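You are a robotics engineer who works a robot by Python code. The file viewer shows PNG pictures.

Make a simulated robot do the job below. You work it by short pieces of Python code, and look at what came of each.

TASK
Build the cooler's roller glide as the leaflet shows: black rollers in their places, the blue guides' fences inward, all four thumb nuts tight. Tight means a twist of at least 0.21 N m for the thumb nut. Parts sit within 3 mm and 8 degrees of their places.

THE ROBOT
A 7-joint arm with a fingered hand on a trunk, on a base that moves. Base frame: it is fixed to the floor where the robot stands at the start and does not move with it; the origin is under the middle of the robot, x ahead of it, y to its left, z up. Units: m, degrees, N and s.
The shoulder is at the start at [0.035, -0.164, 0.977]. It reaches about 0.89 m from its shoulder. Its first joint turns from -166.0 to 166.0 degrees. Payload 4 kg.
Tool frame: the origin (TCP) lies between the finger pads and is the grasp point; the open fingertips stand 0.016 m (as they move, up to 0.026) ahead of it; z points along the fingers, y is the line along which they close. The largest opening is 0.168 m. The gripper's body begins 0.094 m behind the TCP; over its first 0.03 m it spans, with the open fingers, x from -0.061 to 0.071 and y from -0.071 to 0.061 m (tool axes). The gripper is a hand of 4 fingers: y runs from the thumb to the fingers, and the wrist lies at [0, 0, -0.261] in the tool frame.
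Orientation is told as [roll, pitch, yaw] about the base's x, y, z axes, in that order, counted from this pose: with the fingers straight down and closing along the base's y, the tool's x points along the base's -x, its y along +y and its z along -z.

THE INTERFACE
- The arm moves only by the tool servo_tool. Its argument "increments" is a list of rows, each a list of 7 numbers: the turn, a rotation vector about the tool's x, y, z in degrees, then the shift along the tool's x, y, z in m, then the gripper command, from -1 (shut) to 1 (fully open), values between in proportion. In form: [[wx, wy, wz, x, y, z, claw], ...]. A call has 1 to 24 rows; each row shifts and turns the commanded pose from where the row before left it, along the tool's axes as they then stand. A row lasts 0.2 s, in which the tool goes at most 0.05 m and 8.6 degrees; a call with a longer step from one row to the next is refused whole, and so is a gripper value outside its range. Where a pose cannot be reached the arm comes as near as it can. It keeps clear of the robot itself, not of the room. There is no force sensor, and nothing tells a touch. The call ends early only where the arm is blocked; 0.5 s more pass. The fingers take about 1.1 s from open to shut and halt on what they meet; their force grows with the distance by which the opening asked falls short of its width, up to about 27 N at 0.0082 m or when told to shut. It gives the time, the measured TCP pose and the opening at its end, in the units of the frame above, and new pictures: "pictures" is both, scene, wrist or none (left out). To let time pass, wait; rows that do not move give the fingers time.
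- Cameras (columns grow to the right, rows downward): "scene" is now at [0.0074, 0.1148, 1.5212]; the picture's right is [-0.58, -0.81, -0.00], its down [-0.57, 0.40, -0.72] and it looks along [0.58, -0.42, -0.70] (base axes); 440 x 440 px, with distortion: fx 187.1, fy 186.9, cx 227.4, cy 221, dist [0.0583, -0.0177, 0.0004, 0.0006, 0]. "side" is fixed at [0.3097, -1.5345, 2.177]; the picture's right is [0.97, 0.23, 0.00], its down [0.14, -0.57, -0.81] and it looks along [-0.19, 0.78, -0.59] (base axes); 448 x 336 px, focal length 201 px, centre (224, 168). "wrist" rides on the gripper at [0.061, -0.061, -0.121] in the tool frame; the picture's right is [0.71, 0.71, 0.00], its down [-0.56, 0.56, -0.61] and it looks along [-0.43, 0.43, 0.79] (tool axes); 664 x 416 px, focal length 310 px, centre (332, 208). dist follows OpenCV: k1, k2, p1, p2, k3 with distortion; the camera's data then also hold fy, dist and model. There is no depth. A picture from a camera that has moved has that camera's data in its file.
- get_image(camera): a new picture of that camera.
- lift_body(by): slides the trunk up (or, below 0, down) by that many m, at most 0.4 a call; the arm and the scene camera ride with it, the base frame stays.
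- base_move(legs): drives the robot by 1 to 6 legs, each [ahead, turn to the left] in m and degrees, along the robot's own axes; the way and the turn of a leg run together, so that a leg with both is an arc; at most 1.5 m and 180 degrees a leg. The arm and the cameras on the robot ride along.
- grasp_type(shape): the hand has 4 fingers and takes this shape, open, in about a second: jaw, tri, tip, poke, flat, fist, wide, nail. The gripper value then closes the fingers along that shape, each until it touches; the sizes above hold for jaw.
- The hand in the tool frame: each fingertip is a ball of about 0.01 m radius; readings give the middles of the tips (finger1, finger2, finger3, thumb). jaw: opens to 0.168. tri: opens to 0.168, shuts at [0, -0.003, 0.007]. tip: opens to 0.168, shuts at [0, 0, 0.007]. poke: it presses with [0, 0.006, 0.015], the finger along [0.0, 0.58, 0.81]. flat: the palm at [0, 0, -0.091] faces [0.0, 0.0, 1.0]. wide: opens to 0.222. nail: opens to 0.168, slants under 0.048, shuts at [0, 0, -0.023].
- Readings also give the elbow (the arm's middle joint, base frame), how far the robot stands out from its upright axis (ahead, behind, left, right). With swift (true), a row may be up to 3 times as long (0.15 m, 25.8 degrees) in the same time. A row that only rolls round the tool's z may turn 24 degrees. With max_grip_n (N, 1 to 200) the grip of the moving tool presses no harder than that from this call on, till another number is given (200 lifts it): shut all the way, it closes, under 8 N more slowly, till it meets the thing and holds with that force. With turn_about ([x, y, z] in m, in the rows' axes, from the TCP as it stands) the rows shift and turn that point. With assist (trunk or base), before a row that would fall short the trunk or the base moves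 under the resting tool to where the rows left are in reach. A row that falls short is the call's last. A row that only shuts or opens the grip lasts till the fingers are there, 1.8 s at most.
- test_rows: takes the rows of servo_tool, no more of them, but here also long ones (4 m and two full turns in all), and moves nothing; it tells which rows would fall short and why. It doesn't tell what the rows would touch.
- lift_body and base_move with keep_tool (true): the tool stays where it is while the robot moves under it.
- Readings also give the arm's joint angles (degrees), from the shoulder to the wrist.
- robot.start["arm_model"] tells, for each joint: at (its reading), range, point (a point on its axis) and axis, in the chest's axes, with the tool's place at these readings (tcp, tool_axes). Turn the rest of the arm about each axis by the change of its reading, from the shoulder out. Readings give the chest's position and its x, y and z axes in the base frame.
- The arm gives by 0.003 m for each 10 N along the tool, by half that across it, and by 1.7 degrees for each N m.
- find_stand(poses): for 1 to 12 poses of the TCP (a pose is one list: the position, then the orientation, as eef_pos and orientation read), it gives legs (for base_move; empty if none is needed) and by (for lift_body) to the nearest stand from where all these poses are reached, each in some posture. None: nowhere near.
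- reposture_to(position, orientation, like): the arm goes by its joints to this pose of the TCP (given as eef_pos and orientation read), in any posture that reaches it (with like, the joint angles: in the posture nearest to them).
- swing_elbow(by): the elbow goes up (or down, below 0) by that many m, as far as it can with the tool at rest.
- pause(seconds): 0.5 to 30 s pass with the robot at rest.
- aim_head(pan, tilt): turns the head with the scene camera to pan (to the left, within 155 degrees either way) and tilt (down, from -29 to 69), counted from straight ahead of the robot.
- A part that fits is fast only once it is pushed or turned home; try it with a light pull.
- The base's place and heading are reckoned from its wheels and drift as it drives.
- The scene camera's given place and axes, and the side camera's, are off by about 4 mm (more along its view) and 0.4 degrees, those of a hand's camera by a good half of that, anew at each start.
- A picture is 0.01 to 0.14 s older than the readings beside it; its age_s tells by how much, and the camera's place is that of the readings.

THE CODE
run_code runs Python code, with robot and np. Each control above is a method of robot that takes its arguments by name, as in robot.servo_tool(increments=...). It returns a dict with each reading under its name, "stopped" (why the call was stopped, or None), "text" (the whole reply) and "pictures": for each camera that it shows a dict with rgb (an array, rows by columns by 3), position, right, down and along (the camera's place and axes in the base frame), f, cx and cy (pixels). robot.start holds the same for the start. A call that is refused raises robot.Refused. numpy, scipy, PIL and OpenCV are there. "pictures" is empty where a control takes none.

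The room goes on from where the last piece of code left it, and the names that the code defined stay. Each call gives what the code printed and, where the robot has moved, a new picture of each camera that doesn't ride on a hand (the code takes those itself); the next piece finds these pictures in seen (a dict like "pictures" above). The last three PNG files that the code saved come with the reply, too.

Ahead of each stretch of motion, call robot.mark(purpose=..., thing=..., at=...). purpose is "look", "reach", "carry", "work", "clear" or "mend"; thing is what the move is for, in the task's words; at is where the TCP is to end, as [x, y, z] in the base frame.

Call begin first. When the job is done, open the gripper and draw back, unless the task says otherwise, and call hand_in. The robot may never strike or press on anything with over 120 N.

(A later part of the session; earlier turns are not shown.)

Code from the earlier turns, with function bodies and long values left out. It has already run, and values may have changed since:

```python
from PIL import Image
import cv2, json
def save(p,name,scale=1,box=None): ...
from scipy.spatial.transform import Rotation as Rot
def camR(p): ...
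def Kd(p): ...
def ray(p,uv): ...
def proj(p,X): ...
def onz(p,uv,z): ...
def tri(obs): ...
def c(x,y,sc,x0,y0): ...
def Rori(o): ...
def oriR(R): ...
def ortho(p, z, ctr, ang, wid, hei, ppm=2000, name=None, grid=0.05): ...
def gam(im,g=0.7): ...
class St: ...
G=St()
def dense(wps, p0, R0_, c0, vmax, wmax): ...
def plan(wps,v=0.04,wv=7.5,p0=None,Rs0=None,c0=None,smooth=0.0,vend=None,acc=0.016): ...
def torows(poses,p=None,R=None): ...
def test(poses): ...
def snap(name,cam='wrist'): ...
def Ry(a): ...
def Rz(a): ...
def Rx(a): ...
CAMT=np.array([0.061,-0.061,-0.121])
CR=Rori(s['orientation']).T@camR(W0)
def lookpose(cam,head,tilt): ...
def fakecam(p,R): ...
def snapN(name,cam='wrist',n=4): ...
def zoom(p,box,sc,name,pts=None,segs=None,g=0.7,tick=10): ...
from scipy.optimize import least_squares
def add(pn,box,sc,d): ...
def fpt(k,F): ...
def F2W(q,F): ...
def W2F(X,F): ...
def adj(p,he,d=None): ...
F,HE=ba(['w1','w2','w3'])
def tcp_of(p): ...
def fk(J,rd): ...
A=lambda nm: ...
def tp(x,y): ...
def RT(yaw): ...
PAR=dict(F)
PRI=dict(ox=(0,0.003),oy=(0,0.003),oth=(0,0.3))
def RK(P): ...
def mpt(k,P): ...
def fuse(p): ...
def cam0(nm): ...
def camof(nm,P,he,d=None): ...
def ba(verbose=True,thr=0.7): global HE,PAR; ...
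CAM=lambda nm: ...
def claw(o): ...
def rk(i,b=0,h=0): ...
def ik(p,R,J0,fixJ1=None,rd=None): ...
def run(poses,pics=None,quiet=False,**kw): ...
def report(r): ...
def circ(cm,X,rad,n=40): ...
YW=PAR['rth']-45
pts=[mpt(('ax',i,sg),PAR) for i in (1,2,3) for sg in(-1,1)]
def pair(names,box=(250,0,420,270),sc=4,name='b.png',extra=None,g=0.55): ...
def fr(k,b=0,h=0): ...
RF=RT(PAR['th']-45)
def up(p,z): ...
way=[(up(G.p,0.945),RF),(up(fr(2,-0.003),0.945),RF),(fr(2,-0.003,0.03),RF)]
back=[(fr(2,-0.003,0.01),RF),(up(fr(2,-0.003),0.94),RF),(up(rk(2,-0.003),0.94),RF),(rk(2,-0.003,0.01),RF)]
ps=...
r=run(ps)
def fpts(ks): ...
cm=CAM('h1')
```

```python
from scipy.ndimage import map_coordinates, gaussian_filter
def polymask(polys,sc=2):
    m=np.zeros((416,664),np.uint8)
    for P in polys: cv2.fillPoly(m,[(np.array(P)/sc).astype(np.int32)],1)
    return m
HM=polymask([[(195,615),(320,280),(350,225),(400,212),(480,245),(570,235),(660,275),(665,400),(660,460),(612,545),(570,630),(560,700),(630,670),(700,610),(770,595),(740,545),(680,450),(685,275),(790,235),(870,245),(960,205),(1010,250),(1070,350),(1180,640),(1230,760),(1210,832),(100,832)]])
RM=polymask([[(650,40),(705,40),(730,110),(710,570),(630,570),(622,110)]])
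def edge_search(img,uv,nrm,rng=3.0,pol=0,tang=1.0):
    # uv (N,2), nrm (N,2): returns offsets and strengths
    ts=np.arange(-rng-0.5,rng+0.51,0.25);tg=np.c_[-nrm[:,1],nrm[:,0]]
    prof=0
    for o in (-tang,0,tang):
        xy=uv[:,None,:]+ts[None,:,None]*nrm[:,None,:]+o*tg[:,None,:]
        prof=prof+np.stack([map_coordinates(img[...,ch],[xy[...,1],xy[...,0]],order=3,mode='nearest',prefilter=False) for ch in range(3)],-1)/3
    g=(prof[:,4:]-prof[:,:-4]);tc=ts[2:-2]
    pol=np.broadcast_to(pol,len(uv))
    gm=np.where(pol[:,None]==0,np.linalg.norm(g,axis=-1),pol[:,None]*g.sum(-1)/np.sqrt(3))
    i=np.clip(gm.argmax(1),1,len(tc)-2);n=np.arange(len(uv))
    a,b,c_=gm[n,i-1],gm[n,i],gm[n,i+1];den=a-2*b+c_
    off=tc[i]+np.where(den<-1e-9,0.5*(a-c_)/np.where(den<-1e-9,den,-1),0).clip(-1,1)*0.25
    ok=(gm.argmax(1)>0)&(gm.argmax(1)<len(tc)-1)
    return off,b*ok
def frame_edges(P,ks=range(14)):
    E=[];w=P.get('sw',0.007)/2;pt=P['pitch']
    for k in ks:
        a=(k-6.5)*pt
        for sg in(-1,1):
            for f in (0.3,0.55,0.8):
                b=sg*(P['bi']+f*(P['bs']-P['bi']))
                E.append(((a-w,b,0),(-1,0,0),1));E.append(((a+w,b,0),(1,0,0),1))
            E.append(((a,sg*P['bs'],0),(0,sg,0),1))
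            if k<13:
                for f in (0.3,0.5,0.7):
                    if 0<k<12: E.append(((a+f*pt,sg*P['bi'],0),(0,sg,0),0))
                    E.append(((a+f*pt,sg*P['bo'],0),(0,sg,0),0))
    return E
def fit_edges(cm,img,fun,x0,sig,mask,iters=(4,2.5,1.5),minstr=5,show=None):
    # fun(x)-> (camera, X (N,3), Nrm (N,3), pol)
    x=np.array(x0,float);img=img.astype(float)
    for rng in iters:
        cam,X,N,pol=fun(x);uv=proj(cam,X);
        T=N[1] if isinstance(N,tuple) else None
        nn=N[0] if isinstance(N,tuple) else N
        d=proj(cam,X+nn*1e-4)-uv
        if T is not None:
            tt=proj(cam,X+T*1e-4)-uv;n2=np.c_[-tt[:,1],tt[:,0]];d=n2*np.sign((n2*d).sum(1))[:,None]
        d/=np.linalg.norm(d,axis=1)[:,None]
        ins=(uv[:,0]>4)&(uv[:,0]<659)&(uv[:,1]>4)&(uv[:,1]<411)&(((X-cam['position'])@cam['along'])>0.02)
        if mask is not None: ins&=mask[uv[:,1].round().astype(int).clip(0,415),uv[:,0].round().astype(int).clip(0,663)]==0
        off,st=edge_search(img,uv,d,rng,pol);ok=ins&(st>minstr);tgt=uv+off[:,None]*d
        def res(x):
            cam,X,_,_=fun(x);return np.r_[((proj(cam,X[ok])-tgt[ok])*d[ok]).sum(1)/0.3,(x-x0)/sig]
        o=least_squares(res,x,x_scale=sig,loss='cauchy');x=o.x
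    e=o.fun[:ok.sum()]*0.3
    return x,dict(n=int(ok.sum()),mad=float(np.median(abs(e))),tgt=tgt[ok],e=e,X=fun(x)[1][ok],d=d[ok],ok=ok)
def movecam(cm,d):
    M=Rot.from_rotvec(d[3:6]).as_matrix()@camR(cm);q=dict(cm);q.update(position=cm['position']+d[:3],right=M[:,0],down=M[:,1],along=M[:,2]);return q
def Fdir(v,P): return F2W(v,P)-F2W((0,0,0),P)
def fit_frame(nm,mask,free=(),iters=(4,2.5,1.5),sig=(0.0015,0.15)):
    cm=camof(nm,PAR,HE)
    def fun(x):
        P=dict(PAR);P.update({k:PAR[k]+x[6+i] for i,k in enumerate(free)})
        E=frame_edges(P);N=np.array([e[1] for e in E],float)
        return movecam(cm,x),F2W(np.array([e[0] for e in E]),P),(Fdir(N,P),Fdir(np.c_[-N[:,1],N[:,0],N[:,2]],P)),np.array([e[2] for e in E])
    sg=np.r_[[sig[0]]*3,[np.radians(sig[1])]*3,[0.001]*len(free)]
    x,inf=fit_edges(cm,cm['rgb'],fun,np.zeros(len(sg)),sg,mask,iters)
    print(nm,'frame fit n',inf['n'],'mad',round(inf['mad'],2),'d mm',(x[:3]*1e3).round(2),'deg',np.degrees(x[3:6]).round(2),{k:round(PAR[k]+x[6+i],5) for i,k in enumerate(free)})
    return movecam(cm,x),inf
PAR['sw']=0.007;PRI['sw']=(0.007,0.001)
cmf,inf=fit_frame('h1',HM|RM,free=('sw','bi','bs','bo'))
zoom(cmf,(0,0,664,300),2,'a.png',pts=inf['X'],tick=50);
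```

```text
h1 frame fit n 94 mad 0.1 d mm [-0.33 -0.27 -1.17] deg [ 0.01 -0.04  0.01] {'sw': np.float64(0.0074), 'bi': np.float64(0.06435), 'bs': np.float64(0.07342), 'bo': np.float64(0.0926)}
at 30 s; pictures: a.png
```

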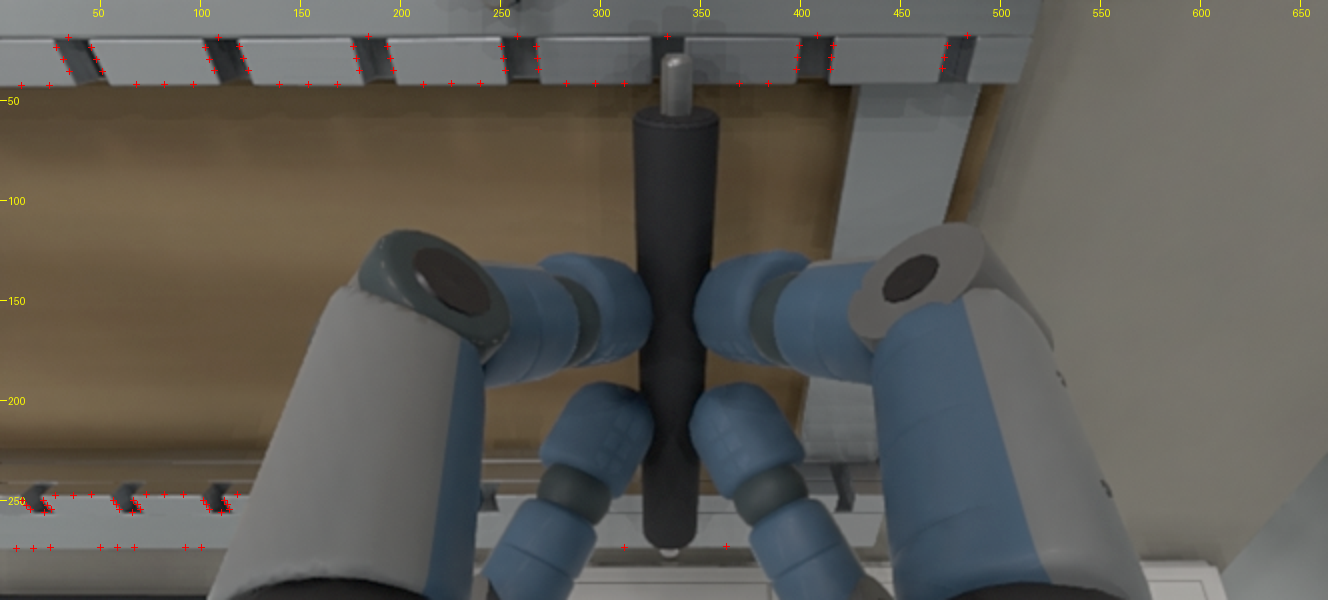

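```python
PAR.update(sw=0.0074,bs=0.0734)
HM=polymask([[(195,615),(320,280),(350,225),(400,212),(480,245),(570,235),(645,265),(660,310),(645,365),(660,420),(645,470),(612,545),(570,630),(560,700),(630,670),(700,610),(770,595),(740,545),(690,465),(680,420),(695,365),(685,310),(700,265),(790,235),(870,245),(960,205),(1010,250),(1070,350),(1180,640),(1230,760),(1210,832),(100,832)]])
HM&=1-polymask([[(480,470),(520,470),(505,520),(480,530)],[(818,465),(868,465),(874,560),(850,540),(822,505)]])
FM=polymask([[(560,250),(780,250),(780,485),(560,485)]])
RD=dict(r=0.009,ra=0.003,ha=0.0718,hb=0.061)
def roller_edges(cam,C,yaw,pitch,D,ends=True):
    ax=np.array([np.cos(yaw)*np.cos(pitch),np.sin(yaw)*np.cos(pitch),np.sin(pitch)]);lat=np.array([np.sin(yaw),-np.cos(yaw),0]);upv=np.cross(lat,ax)
    X=[];N=[];T=[]
    def sil(s_,rad):
        A=C+s_*ax;v=cam['position']-A;v-=ax*(v@ax);dist=np.linalg.norm(v);v/=dist;n=np.cross(ax,v);q=rad/dist
        for sg in(-1,1): m=v*q+sg*n*np.sqrt(1-q*q);X.append(A+rad*m);N.append(m);T.append(ax)
    for s_ in np.linspace(-0.056,0.056,29): sil(s_,D['r'])
    for s_ in (-0.069,-0.067,-0.065): sil(s_,D['ra'])
    for l in (-0.0007,0,0.0007):
        X.append(C-D['ha']*ax-0.002*upv+l*lat);N.append(-ax);T.append(lat)
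        X.append(C+D['ha']*ax+0.002*upv+l*lat);N.append(ax);T.append(lat)
    rr=D['r']-0.0007
    for q in (-0.6,0.6,-0.75,0.75):
        X.append(C-D['hb']*ax+rr*(np.sin(q)*lat-np.cos(q)*upv));N.append(-ax);T.append(np.cos(q)*lat+np.sin(q)*upv)
    for q in (-0.5,-0.25,0,0.25,0.5):
        X.append(C+D['hb']*ax+rr*(np.sin(q)*lat+np.cos(q)*upv));N.append(ax);T.append(np.cos(q)*lat-np.sin(q)*upv)
    return np.array(X),(np.array(N),np.array(T))
def fit_roller(cam,C0,yaw0,mask,free=(),sig=(0.002,0.002,0.002,1.0,0.3),D0=None,iters=(5,3,1.5)):
    D0=D0 or RD;y0=np.radians(yaw0)
    def fun(x):
        D=dict(D0);D.update({k:D0[k]+x[5+i] for i,k in enumerate(free)})
        X,N=roller_edges(cam,C0+x[:3],y0+x[3],x[4],D);return cam,X,N,0
    sg=np.r_[sig[:3],np.radians(sig[3:]),[0.001]*len(free)]
    x,inf=fit_edges(cam,cam['rgb'],fun,np.zeros(len(sg)),sg,mask,iters,minstr=3)
    inf['D']={k:round(float(D0[k]+x[5+i]),5) for i,k in enumerate(free)}
    return C0+x[:3],yaw0+np.degrees(x[3]),np.degrees(x[4]),inf
for nm,i in (('w6',1),('w6',3),('w7',1),('w8',1),('w8',2),('w10',1)):
    C,yw,pi,inf=fit_roller(CAM(nm),rk(i),PAR['rth'],FM if nm=='w10' else None,free=('r','ra','ha','hb'),sig=(0.002,0.002,0.0001,1,0.01),iters=(3,2,1.5))
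    print(nm,i,(W2F(C,RK(PAR))*1000).round(2),round(yw,2),inf['D'],inf['n'],round(inf['mad'],2))
zoom(CAM('w10'),(290,0,380,280),5,'a.png',pts=inf['X']);
```

```text
w6 1 [-0.11 -0.61 -0.  ] -16.31 {'r': 0.00871, 'ra': 0.00211, 'ha': 0.07094, 'hb': 0.06184} 79 0.14
w6 3 [70.42  0.62  0.  ] -16.38 {'r': 0.00905, 'ra': 0.00268, 'ha': 0.07228, 'hb': 0.06042} 78 0.07
w7 1 [-0.11 -0.14 -0.  ] -16.71 {'r': 0.00866, 'ra': 0.0031, 'ha': 0.07126, 'hb': 0.06084} 74 0.2
w8 1 [-0.09 -0.05 -0.  ] -16.37 {'r': 0.00873, 'ra': 0.00401, 'ha': 0.07122, 'hb': 0.06112} 77 0.19
w8 2 [34.79  0.22 -0.  ] -16.41 {'r': 0.00938, 'ra': 0.0032, 'ha': 0.07132, 'hb': 0.06011} 73 0.24
w10 1 [-0.41  0.07 -0.01] -16.37 {'r': 0.00872, 'ra': 0.00322, 'ha': 0.07096, 'hb': 0.05987} 39 0.17
at 30 s; pictures: a.png
```

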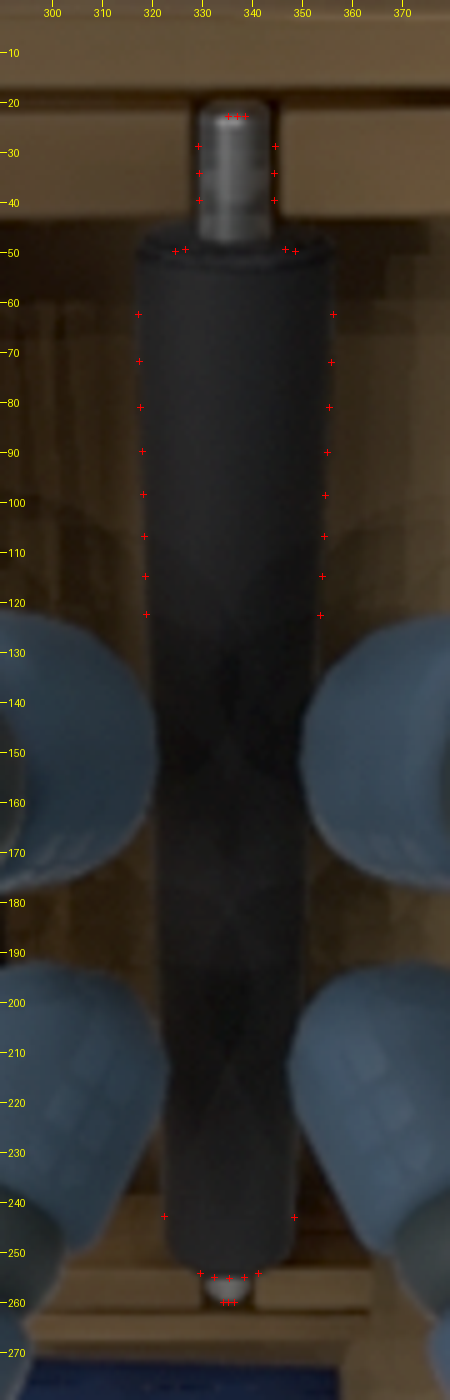

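```python
RD=dict(r=0.0088,ra=0.003,ha=0.0716,hb=0.0608)
def roller_edges(cam,C,yaw,pitch,D,ends=True):
    ax=np.array([np.cos(yaw)*np.cos(pitch),np.sin(yaw)*np.cos(pitch),np.sin(pitch)]);lat=np.array([np.sin(yaw),-np.cos(yaw),0]);upv=np.cross(lat,ax)
    X=[];N=[];T=[]
    def sil(s_,rad):
        A=C+s_*ax;v=cam['position']-A;v-=ax*(v@ax);dist=np.linalg.norm(v);v/=dist;n=np.cross(ax,v);q=rad/dist
        for sg in(-1,1): m=v*q+sg*n*np.sqrt(1-q*q);X.append(A+rad*m);N.append(m);T.append(ax)
    for s_ in np.r_[np.linspace(-0.057,-0.027,9),np.linspace(0.042,0.058,7)]: sil(s_,D['r'])
    for l in (-0.0012,-0.0006,0,0.0006,0.0012):
        X.append(C-D['ha']*ax-0.002*upv+l*lat);N.append(-ax);T.append(lat)
    for l in (-0.0006,0,0.0006):
        X.append(C+D['ha']*ax+0.002*upv+l*lat);N.append(ax);T.append(lat)
    rr=D['r']-0.0007
    for q in (-0.5,-0.25,0,0.25,0.5):
        X.append(C+D['hb']*ax+rr*(np.sin(q)*lat+np.cos(q)*upv));N.append(ax);T.append(np.cos(q)*lat-np.sin(q)*upv)
    return np.array(X),(np.array(N),np.array(T))
def truetool(cam):
    # tool pose that goes with a refined camera
    M=camR(cam)@Rot.from_rotvec(HE[3:]).as_matrix().T;pos=cam['position']-M@HE[:3];R=M@CR.T
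    return pos-R@CAMT,R
def held(nm,k,init=(-0.0008,0.003,-0.0115),white=False,fit=True,name='b.png',mask=None):
    cmf,inf=fit_frame(nm,HM|RM if mask is None else mask)
    t,R=truetool(cmf);yaw=oriR(R)[2]+45
    D0=dict(RD);D0['r']=0.0091 if white else 0.0088
    C,yw,pi,i2=fit_roller(cmf,t+Fdir(init,PAR),yaw,None,sig=(0.002,0.002,0.002,1,0.15),D0=D0,iters=(3,2,1.2))
    q=W2F(C,PAR)-[(k-6.5)*PAR['pitch'],0,0];dy=yw-PAR['th']
    inh=W2F(C,PAR)-W2F(t,PAR)
    print('roller vs slot mm',(q*1000).round(2),'yaw',round(dy,2),'pitch',round(pi,2),'in hand',(inh*1000).round(2),'n',i2['n'],'mad',round(i2['mad'],2),' near/far lat',round((q[0]+0.069*np.radians(dy))*1000,2),round((q[0]-0.069*np.radians(dy))*1000,2))
    a=zoom(cmf,(235,0,435,75),6,None,pts=np.r_[inf['X'],i2['X']],g=0.6);b=zoom(cmf,(235,215,435,300),6,None,pts=np.r_[inf['X'],i2['X']],g=0.6)
    Image.fromarray(np.concatenate([np.array(a),np.array(b)],0)).save(name)
    G.inh=inh;return q,dy,C
q,dy,C=held('h1',2)
# slot depth from the far rail
for lab,uv in (('roller slot floor',c(70,1207,5,230,0)),('end slot floor',c(947,1160,5,230,0))):
    cmf,_=fit_frame('h1',HM|RM);v=ray(cmf,uv);o=W2F(cmf['position'],PAR);vv=W2F(cmf['position']+v,PAR)-o;print(lab,o+vv*(PAR['bi']-o[1])/vv[1])
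```

```text
h1 frame fit n 103 mad 0.11 d mm [-0.16 -0.3  -1.13] deg [ 0.02 -0.    0.  ] {}
roller vs slot mm [-1.14 -0.86 19.66] yaw -0.4 pitch 0.58 in hand [ -0.9    2.88 -13.01] n 44 mad 0.18  near/far lat -1.62 -0.65
h1 frame fit n 103 mad 0.11 d mm [-0.16 -0.3  -1.13] deg [ 0.02 -0.    0.  ] {}
roller slot floor [-0.08    0.0643 -0.0058]
h1 frame fit n 103 mad 0.11 d mm [-0.16 -0.3  -1.13] deg [ 0.02 -0.    0.  ] {}
end slot floor [-0.2075  0.0643 -0.0154]
at 30 s; pictures: b.png
```

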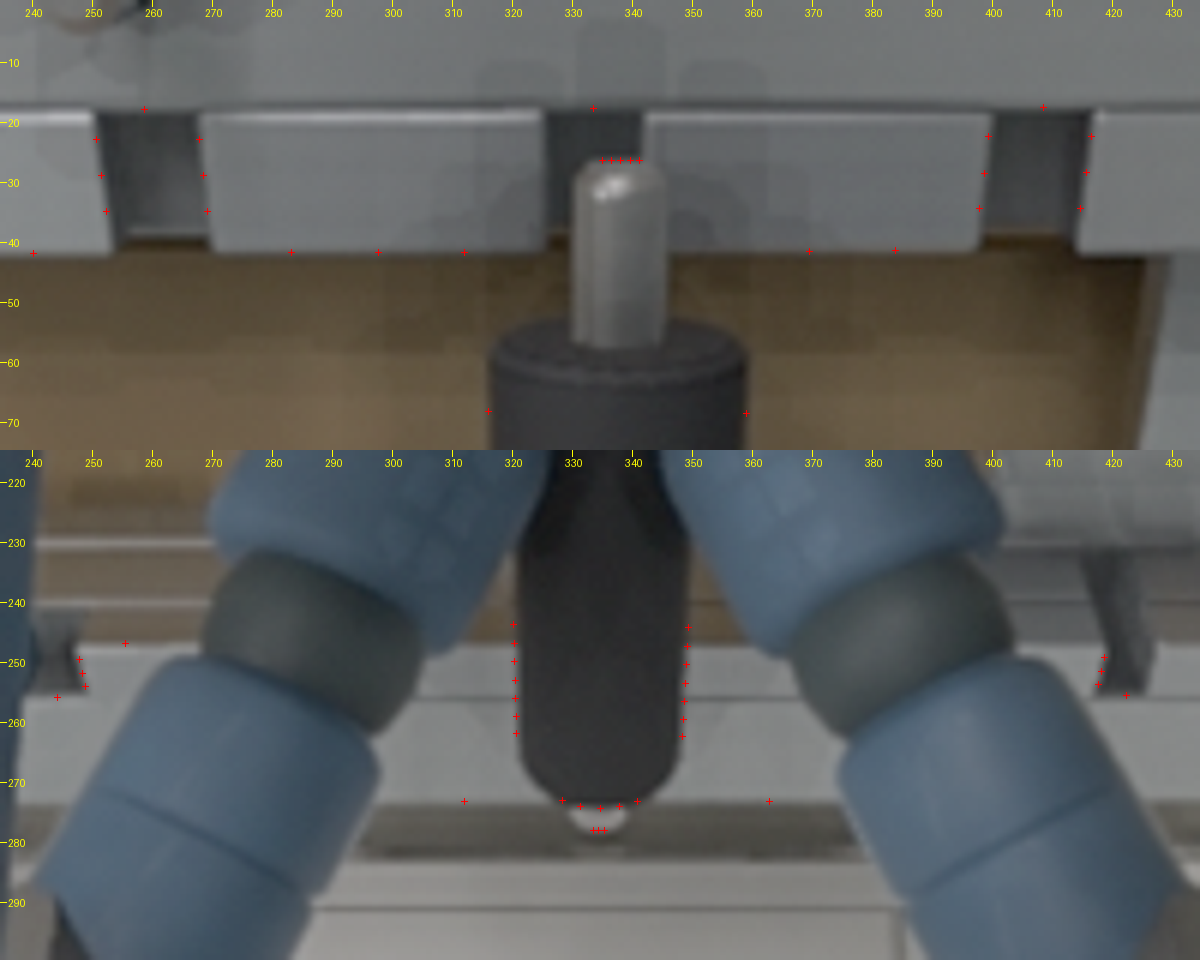

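```python
def nudge(q,dy,hto,c_=None,v=0.006):
    d=Fdir((-q[0],-q[1],0),PAR);Rn=Rz(-dy)@G.R;dz=hto-q[2]
    p1=G.p+d+[0,0,dz*0.5];p2=G.p+d+[0,0,dz]
    return plan([(p1,Rn,c_),(p2,Rn,c_)],v=v,acc=0.004)
r=run(nudge(q,dy,0.005,v=0.008))
snapN('h2',n=3);q,dy,C=held('h2',2,init=G.inh)
```

```text
t 31.1 pos [0.7192, 0.058, 0.9029] open 0.0264 err mm [0.6 0.6 0.4] fk [-0.4  0.9  0.6] deg [ 0.04 -0.07  0.15] J [8.3, -77.0, 51.7, 51.0, 0.0, 77.2, 4.7] ch [0.1195, -0.082, 1.0576]  
h2 frame fit n 88 mad 0.12 d mm [ 0.22 -0.32 -1.13] deg [ 0.09 -0.07  0.02] {}
roller vs slot mm [-0.25  1.04  2.15] yaw 0.08 pitch -0.19 in hand [ -0.93   3.06 -14.59] n 36 mad 0.1  near/far lat -0.15 -0.35
at 31 s; pictures: scene, side, b.png
```

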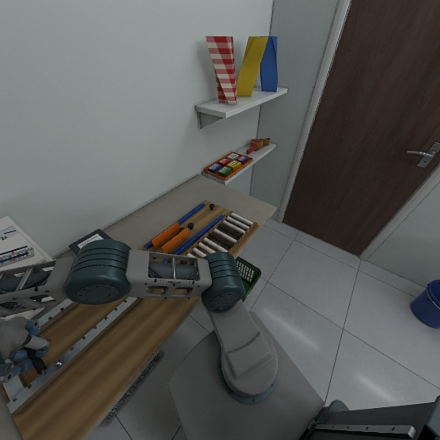

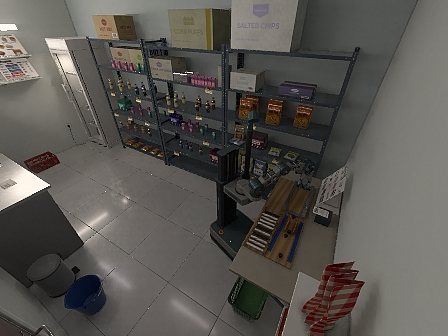

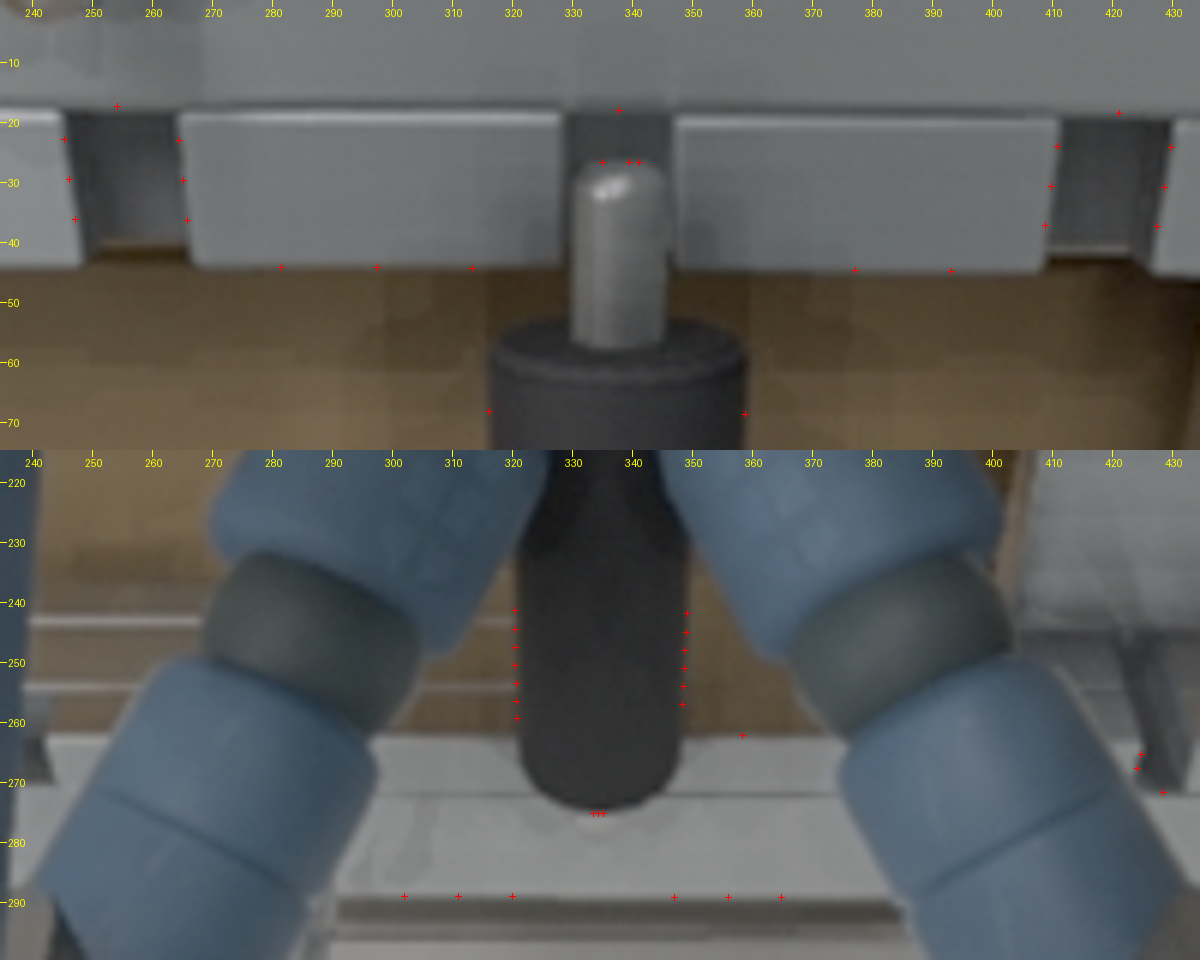

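```python
q=np.array([-0.0002,0.001,0.0037])
p1=G.p+Fdir((-q[0],-q[1],0),PAR)
r=run([(p1+[0,0,-0.001],G.R,-1),(p1+[0,0,-0.003],G.R,-1),(p1+[0,0,-0.005],G.R,-1),(p1+[0,0,-0.0065],G.R,-1)])
snapN('h3',n=3);q,dy,C=held('h3',2,init=(-0.0009,0.003,-0.013))
```

```text
t 32.4 pos [0.7173, 0.0567, 0.8957] open 0.0266 err mm [-0.3 -0.8 -0.3] fk [-0.2 -0.4  0.8] deg [ 0.1  -0.15 -0.05] J [9.0, -77.7, 52.0, 51.7, 0.0, 76.1, 4.9] ch [0.1195, -0.082, 1.0576]  
h3 frame fit n 82 mad 0.11 d mm [-0.07  0.34 -0.97] deg [0.03 0.   0.1 ] {}
roller vs slot mm [ 0.43  0.17 -3.32] yaw -0.02 pitch 0.06 in hand [ -0.89   3.89 -13.24] n 42 mad 0.15  near/far lat 0.4 0.45
at 32 s; pictures: scene, side, b.png
```

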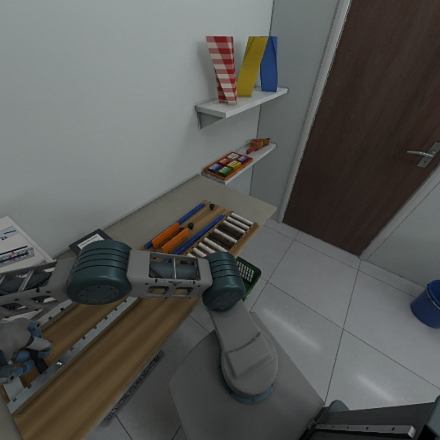

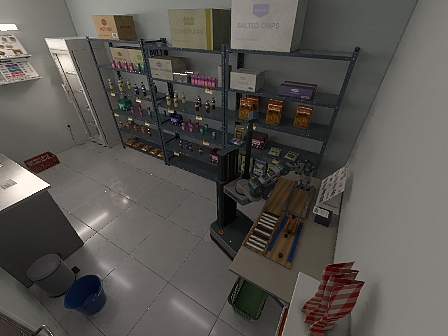

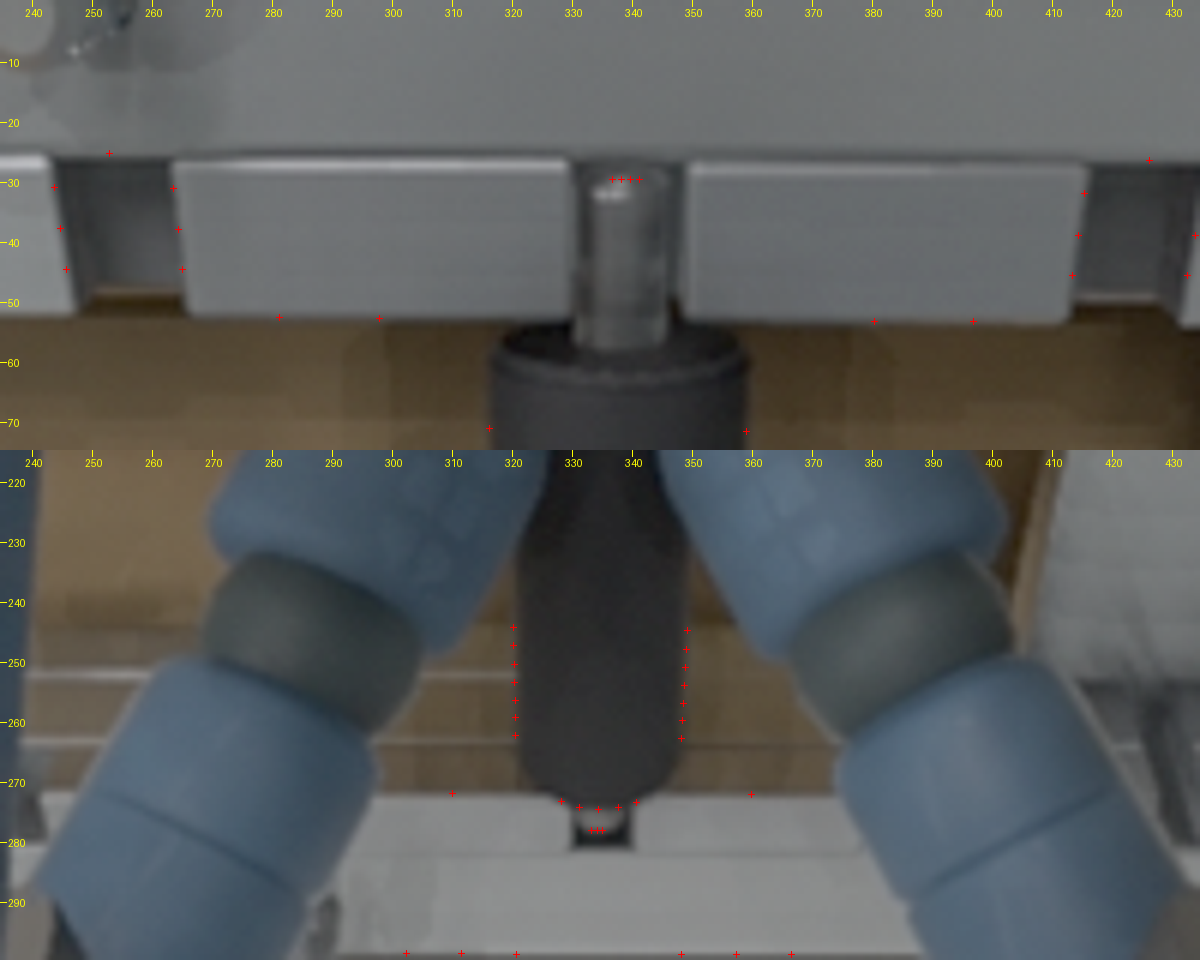

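```python
OP=claw(0.032)
RR=RT(PAR['rth']-45)
def release_and_go(i,look='p'):
    robot.mark(purpose='clear',thing='roller',at=[float(x) for x in up(G.p,0.93)])
    run([(G.p,G.R,OP)],quiet=True)
    robot.mark(purpose='reach',thing='black roller' if i in(1,2,7,9) else 'white roller',at=[float(x) for x in rk(i,-0.003,0.0105)])
    ps=plan([(up(G.p,0.94),G.R,OP),(up(rk(i,-0.003),0.94),RR,OP),(rk(i,-0.003,0.03),RR,OP)],smooth=0.6,v=0.04,acc=0.014,vend=0.008)
    return run(ps)
r=release_and_go(2);print(r['fingertips'])
snapN('r2',n=3)
def RP():
    o=rk(7.5);return dict(x=o[0],y=o[1],th=PAR['rth'],zt=PAR['rz']+RKP['dz'],pitch=PAR['rp'],bi=RKP['bi'],bs=RKP['bs'],bo=RKP['bo'],sw=RKP['sw'])
RKP=dict(dz=0.0,bi=0.0635,bs=0.072,bo=0.08,sw=0.008)
cm=CAM('r2')
zoom(cm,(0,0,664,416),2,'a.png',pts=[mpt(('ax',i,sg),PAR) for i in range(1,13) for sg in(-1,1)],tick=50);
```

```text
t 37.0 pos [0.4433, -0.3306, 0.9013] open 0.0325 err mm [ 0.9 -0.3  0.2] fk [-0.4 -0.7 -0.1] deg [0.   0.02 0.06] J [80.3, -104.6, 13.8, 112.2, 0.0, 54.0, -39.2] ch [0.1186, -0.0827, 1.0551]  
[[0.0251, -0.0003, 0.0059], [0.0004, 0.0247, 0.0051], [-0.0255, -0.0006, 0.0075], [-0.0006, -0.0245, 0.0061]]
at 37 s; pictures: scene, side, a.png
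```

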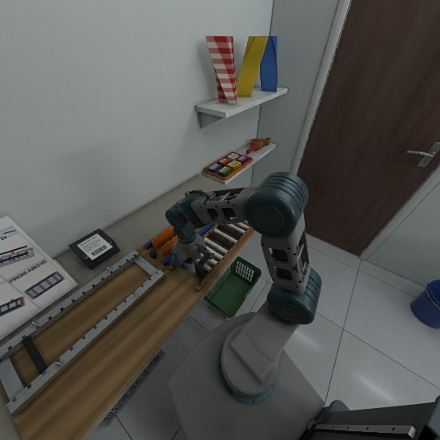

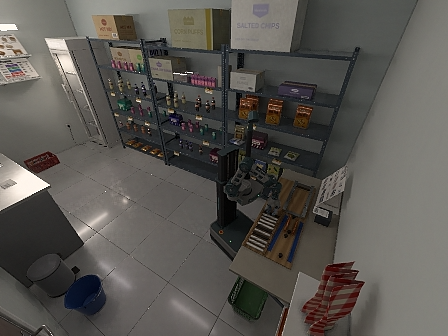

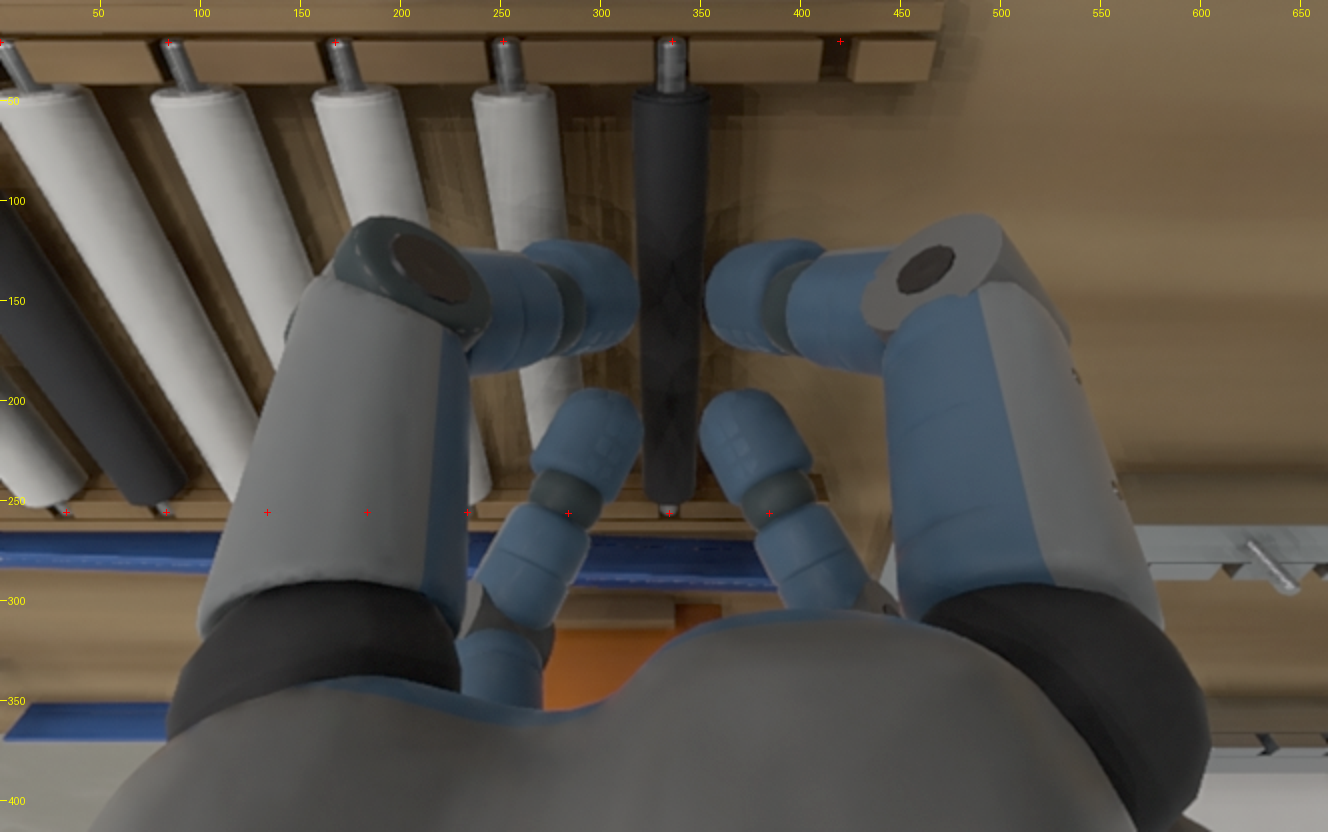

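```python
def rack_edges(K):
    E=[];w=K['sw']/2;pt=K['rp']
    for i in range(12):
        a=i*pt+K['da']
        for sg in(-1,1):
            for f in (0.3,0.55,0.8):
                b=sg*(K['bi']+f*(0.072-K['bi']))+K['db']
                E.append(((a-w,b,K['dz']),(-1,0,0),1));E.append(((a+w,b,K['dz']),(1,0,0),1))
            if i<11:
                for f in (0.35,0.5,0.65):
                    E.append(((a+f*pt,sg*K['bi']+K['db'],K['dz']),(0,sg,0),1))
                    E.append(((a+f*pt,sg*K['bs']+K['db'],K['lz']),(0,sg,0),1))
                    if sg>0:E.append(((a+f*pt,K['bo']+K['db'],K['lz']),(0,-1,0),1))
    return E
RKP=dict(dz=0.0,lz=0.004,bi=0.0635,bs=0.0735,bo=0.08,sw=0.008,rp=0.0353,da=0.0,db=0.0)
def fit_rack(nm,mask,free=(),iters=(3,2,1.5),sig=(0.0012,0.12),fixed=False):
    cm=CAM(nm) if fixed else camof(nm,PAR,HE)
    def fun(x):
        K=dict(RKP);K.update({k:RKP[k]+x[6+i] for i,k in enumerate(free)})
        E=rack_edges(K);N=np.array([e[1] for e in E],float);P=RK(PAR)
        return movecam(cm,x),F2W(np.array([e[0] for e in E]),P),(Fdir(N,P),Fdir(np.c_[-N[:,1],N[:,0],N[:,2]],P)),np.array([e[2] for e in E])
    sg=np.r_[[sig[0]]*3,[np.radians(sig[1])]*3,[0.002]*len(free)]
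    x,inf=fit_edges(cm,cm['rgb'],fun,np.zeros(len(sg)),sg,mask,iters,minstr=4)
    print(nm,'rack fit n',inf['n'],'mad',round(inf['mad'],2),'d mm',(x[:3]*1e3).round(2),'deg',np.degrees(x[3:6]).round(2),{k:round(float(RKP[k]+x[6+i]),5) for i,k in enumerate(free)})
    return movecam(cm,x),inf
HO=polymask([[(150,680),(105,300),(150,160),(195,90),(200,0),(380,0),(380,250),(445,590),(470,690),(690,620),(840,600),(840,510),(930,510),(960,540),(1100,200),(1200,0),(1328,0),(1328,832),(80,832)]])
HM2=cv2.dilate(HM,np.ones((9,9),np.uint8))
for nm,m in (('w6',HO),('w9',HM2),('w10',HM2)):
    cmf,inf=fit_rack(nm,m,free=('dz','lz','bi','bs','bo','sw','rp','da','db'),sig=(0.0002,0.02),fixed=True)
zoom(cmf,(0,0,460,290),3,'a.png',pts=inf['X'],tick=50);
```

```text
w6 rack fit n 149 mad 0.1 d mm [-0. -0. -0.] deg [ 0.01 -0.    0.01] {'dz': 0.00195, 'lz': 0.00255, 'bi': 0.06427, 'bs': 0.07402, 'bo': 0.07862, 'sw': 0.00805, 'rp': 0.03543, 'da': -0.00013, 'db': 3e-05}
w9 rack fit n 92 mad 0.07 d mm [-0. -0. -0.] deg [0.07 0.   0.17] {'dz': 0.00256, 'lz': 0.00273, 'bi': 0.06438, 'bs': 0.07399, 'bo': 0.07879, 'sw': 0.00782, 'rp': 0.0354, 'da': -0.00024, 'db': -4e-05}
w10 rack fit n 86 mad 0.09 d mm [-0. -0.  0.] deg [0.11 0.   0.02] {'dz': 0.00159, 'lz': 0.00173, 'bi': 0.06416, 'bs': 0.07373, 'bo': 0.07889, 'sw': 0.00778, 'rp': 0.03531, 'da': -0.00043, 'db': 0.00011}
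at 37 s; pictures: a.png
```

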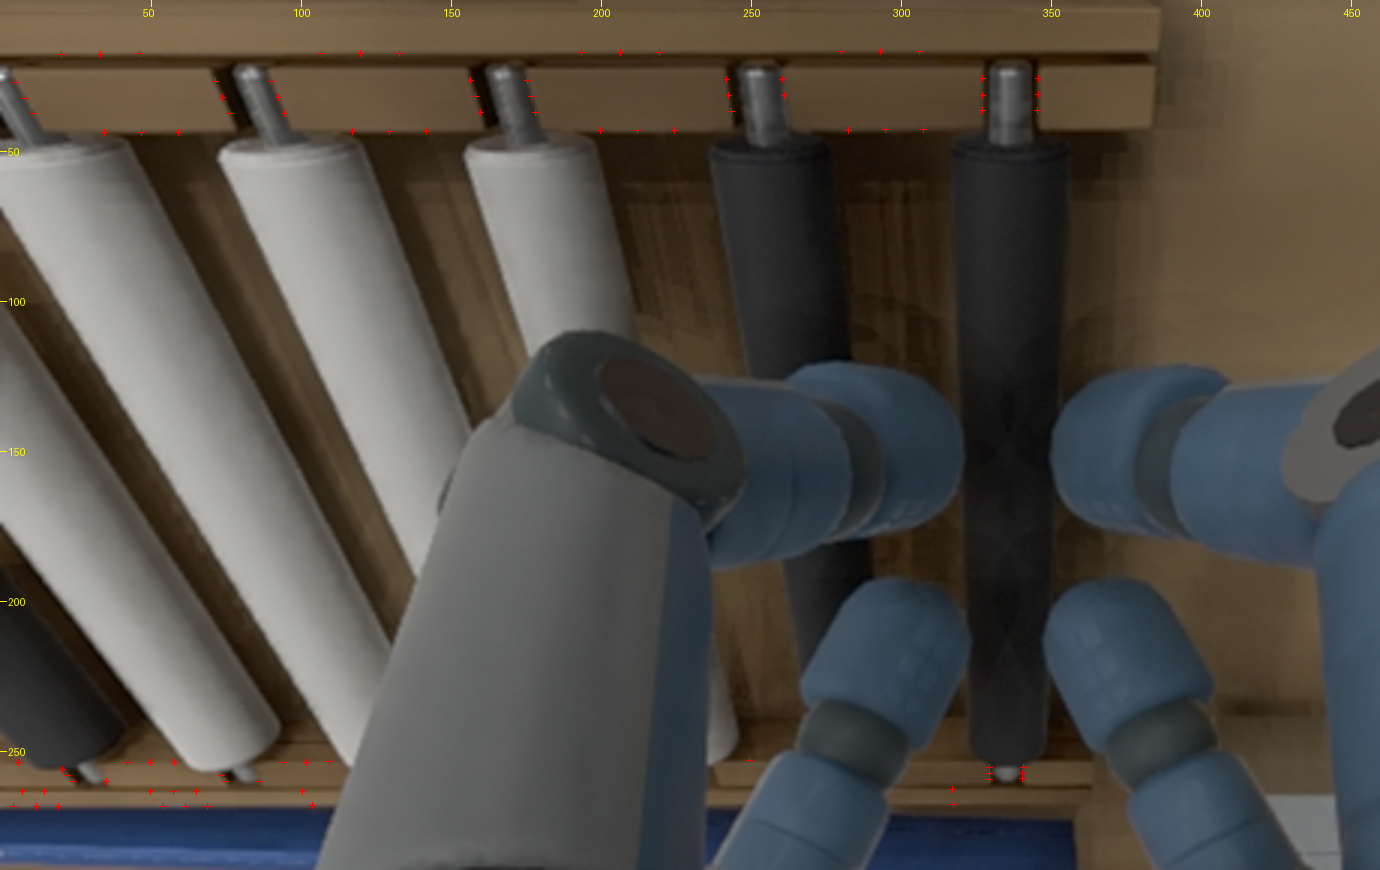

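```python
RKP.update(dz=0.0022,lz=0.0025,bi=0.0643,bs=0.0739,bo=0.0787,sw=0.0079,rp=0.0354,da=-0.0002,db=0);PAR['rp']=0.0354
def atrack(nm,i):
    cmf,inf=fit_rack(nm,HM2);t,R=truetool(cmf);q=W2F(t,RK(PAR))-[(i-1)*PAR['rp'],0,0];dy=oriR(R)[2]+45-PAR['rth']
    print('   tool vs rack place',i,(q*1000).round(2),'yaw',round(dy,2));return q,dy,cmf
for nm in ('w11','w12','w13','w14','w15'): atrack(nm,1)
q,dy,cmf=atrack('r2',2)
```

```text
w11 rack fit n 80 mad 0.13 d mm [-0.59 -0.06  0.3 ] deg [ 0.1  -0.02  0.01] {}
   tool vs rack place 1 [ 0.13 -3.82 15.41] yaw -0.02
w12 rack fit n 80 mad 0.12 d mm [-0.3   0.11  0.42] deg [ 0.08 -0.   -0.02] {}
   tool vs rack place 1 [ 0.05 -3.31 15.78] yaw -0.05
w13 rack fit n 76 mad 0.12 d mm [-0.22 -0.32  0.05] deg [ 0.09 -0.   -0.03] {}
   tool vs rack place 1 [-0.42 -2.47 10.82] yaw -0.03
w14 rack fit n 76 mad 0.18 d mm [-0.02 -0.2   0.28] deg [ 0.08 -0.02  0.  ] {}
   tool vs rack place 1 [-0.16 -2.83 11.2 ] yaw -0.04
w15 rack fit n 70 mad 0.11 d mm [ 0.29 -0.77 -0.08] deg [ 0.12 -0.01 -0.03] {}
   tool vs rack place 1 [-0.29 -3.06 22.65] yaw -0.02
r2 rack fit n 100 mad 0.11 d mm [0.03 0.12 0.7 ] deg [ 0.13 -0.06 -0.01] {}
   tool vs rack place 2 [ 0.24 -2.77 30.62] yaw 0.08
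at 37 s; pictures: none, as the robot has not moved
```

```python
def pick(i,q,dy,h=0.0100,lat=0.0005):
    tgt=np.array([lat,-0.003,h]);d=Fdir(tgt-q,RK(PAR));Rn=Rz(-dy)@G.R
    p1=G.p+d*[1,1,0.4];p2=G.p+d
    run(plan([(p1,Rn,OP),(p2,Rn,OP)],v=0.008,acc=0.005),quiet=True)
    snapN('g0',n=2);atrack('g0',i);print('   tips',np.linalg.norm(np.array(G.last['fingertips'])[:,:2],axis=1))
    r=run([(G.p,G.R,-1.0)],max_grip_n=8,quiet=True)
    snapN('g1',n=2);atrack('g1',i);print('   open',r['opening'],'tips',np.linalg.norm(np.array(r['fingertips'])[:,:2],axis=1))
    pair(['g0','g1'],box=(230,0,440,290),sc=3,name='a.png')
    return r
def carry(k,thing,hz=0.0205,off=(0.0009,-0.003),dyaw=0.2):
    robot.mark(purpose='carry',thing=thing,at=[float(x) for x in fr(k,-0.003,0.010)])
    T=fr(k,off[1],hz)+Fdir((off[0],0,0),PAR);Rk=Rz(dyaw)@RF
    ps=[(G.p+[0,0,0.002],G.R,-1),(G.p+[0,0,0.007],G.R,-1)]
    ps+=plan([(up(G.p,0.942),G.R),(up(T,0.942),Rk),(T,Rk)],smooth=0.6,v=0.038,acc=0.013,vend=0.006,p0=ps[-1][0])
    return run(ps)
r=pick(2,q,dy)
if 0.025<r['opening']<0.034:
    carry(5,'black roller');snapN('h',n=3);q,dy,C=held('h',5,init=(-0.0009,0.003,-0.0125))
```

```text
g0 rack fit n 99 mad 0.13 d mm [0.33 0.23 0.72] deg [ 0.06 -0.04 -0.  ] {}
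   tool vs rack place 2 [-0.15 -3.81  9.8 ] yaw 0.07
   tips [0.0251 0.0247 0.0255 0.0245]
g1 rack fit n 94 mad 0.13 d mm [0.7  0.33 1.06] deg [ 0.06 -0.05 -0.02] {}
   tool vs rack place 2 [-0.31 -3.75  9.82] yaw 0.06
   open 0.0294 tips [0.0226 0.0225 0.0221 0.0224]
t 43.2 pos [0.6909, -0.034, 0.9056] open 0.0297 err mm [ 0.1  0.3 -0.1] fk [-1.   1.3 -1.4] deg [-0.05  0.11 -0.15] J [25.6, -87.8, 45.2, 61.8, 0.0, 73.1, -1.3] ch [0.1187, -0.0825, 1.0554]  
h frame fit n 121 mad 0.15 d mm [0.55 0.45 0.13] deg [ 0.11 -0.06 -0.01] {}
roller vs slot mm [-1.27  0.62  7.91] yaw 0.08 pitch -0.86 in hand [ -0.68   3.78 -11.91] n 38 mad 0.07  near/far lat -1.17 -1.37
at 43 s; pictures: scene, side, a.png, b.png
```

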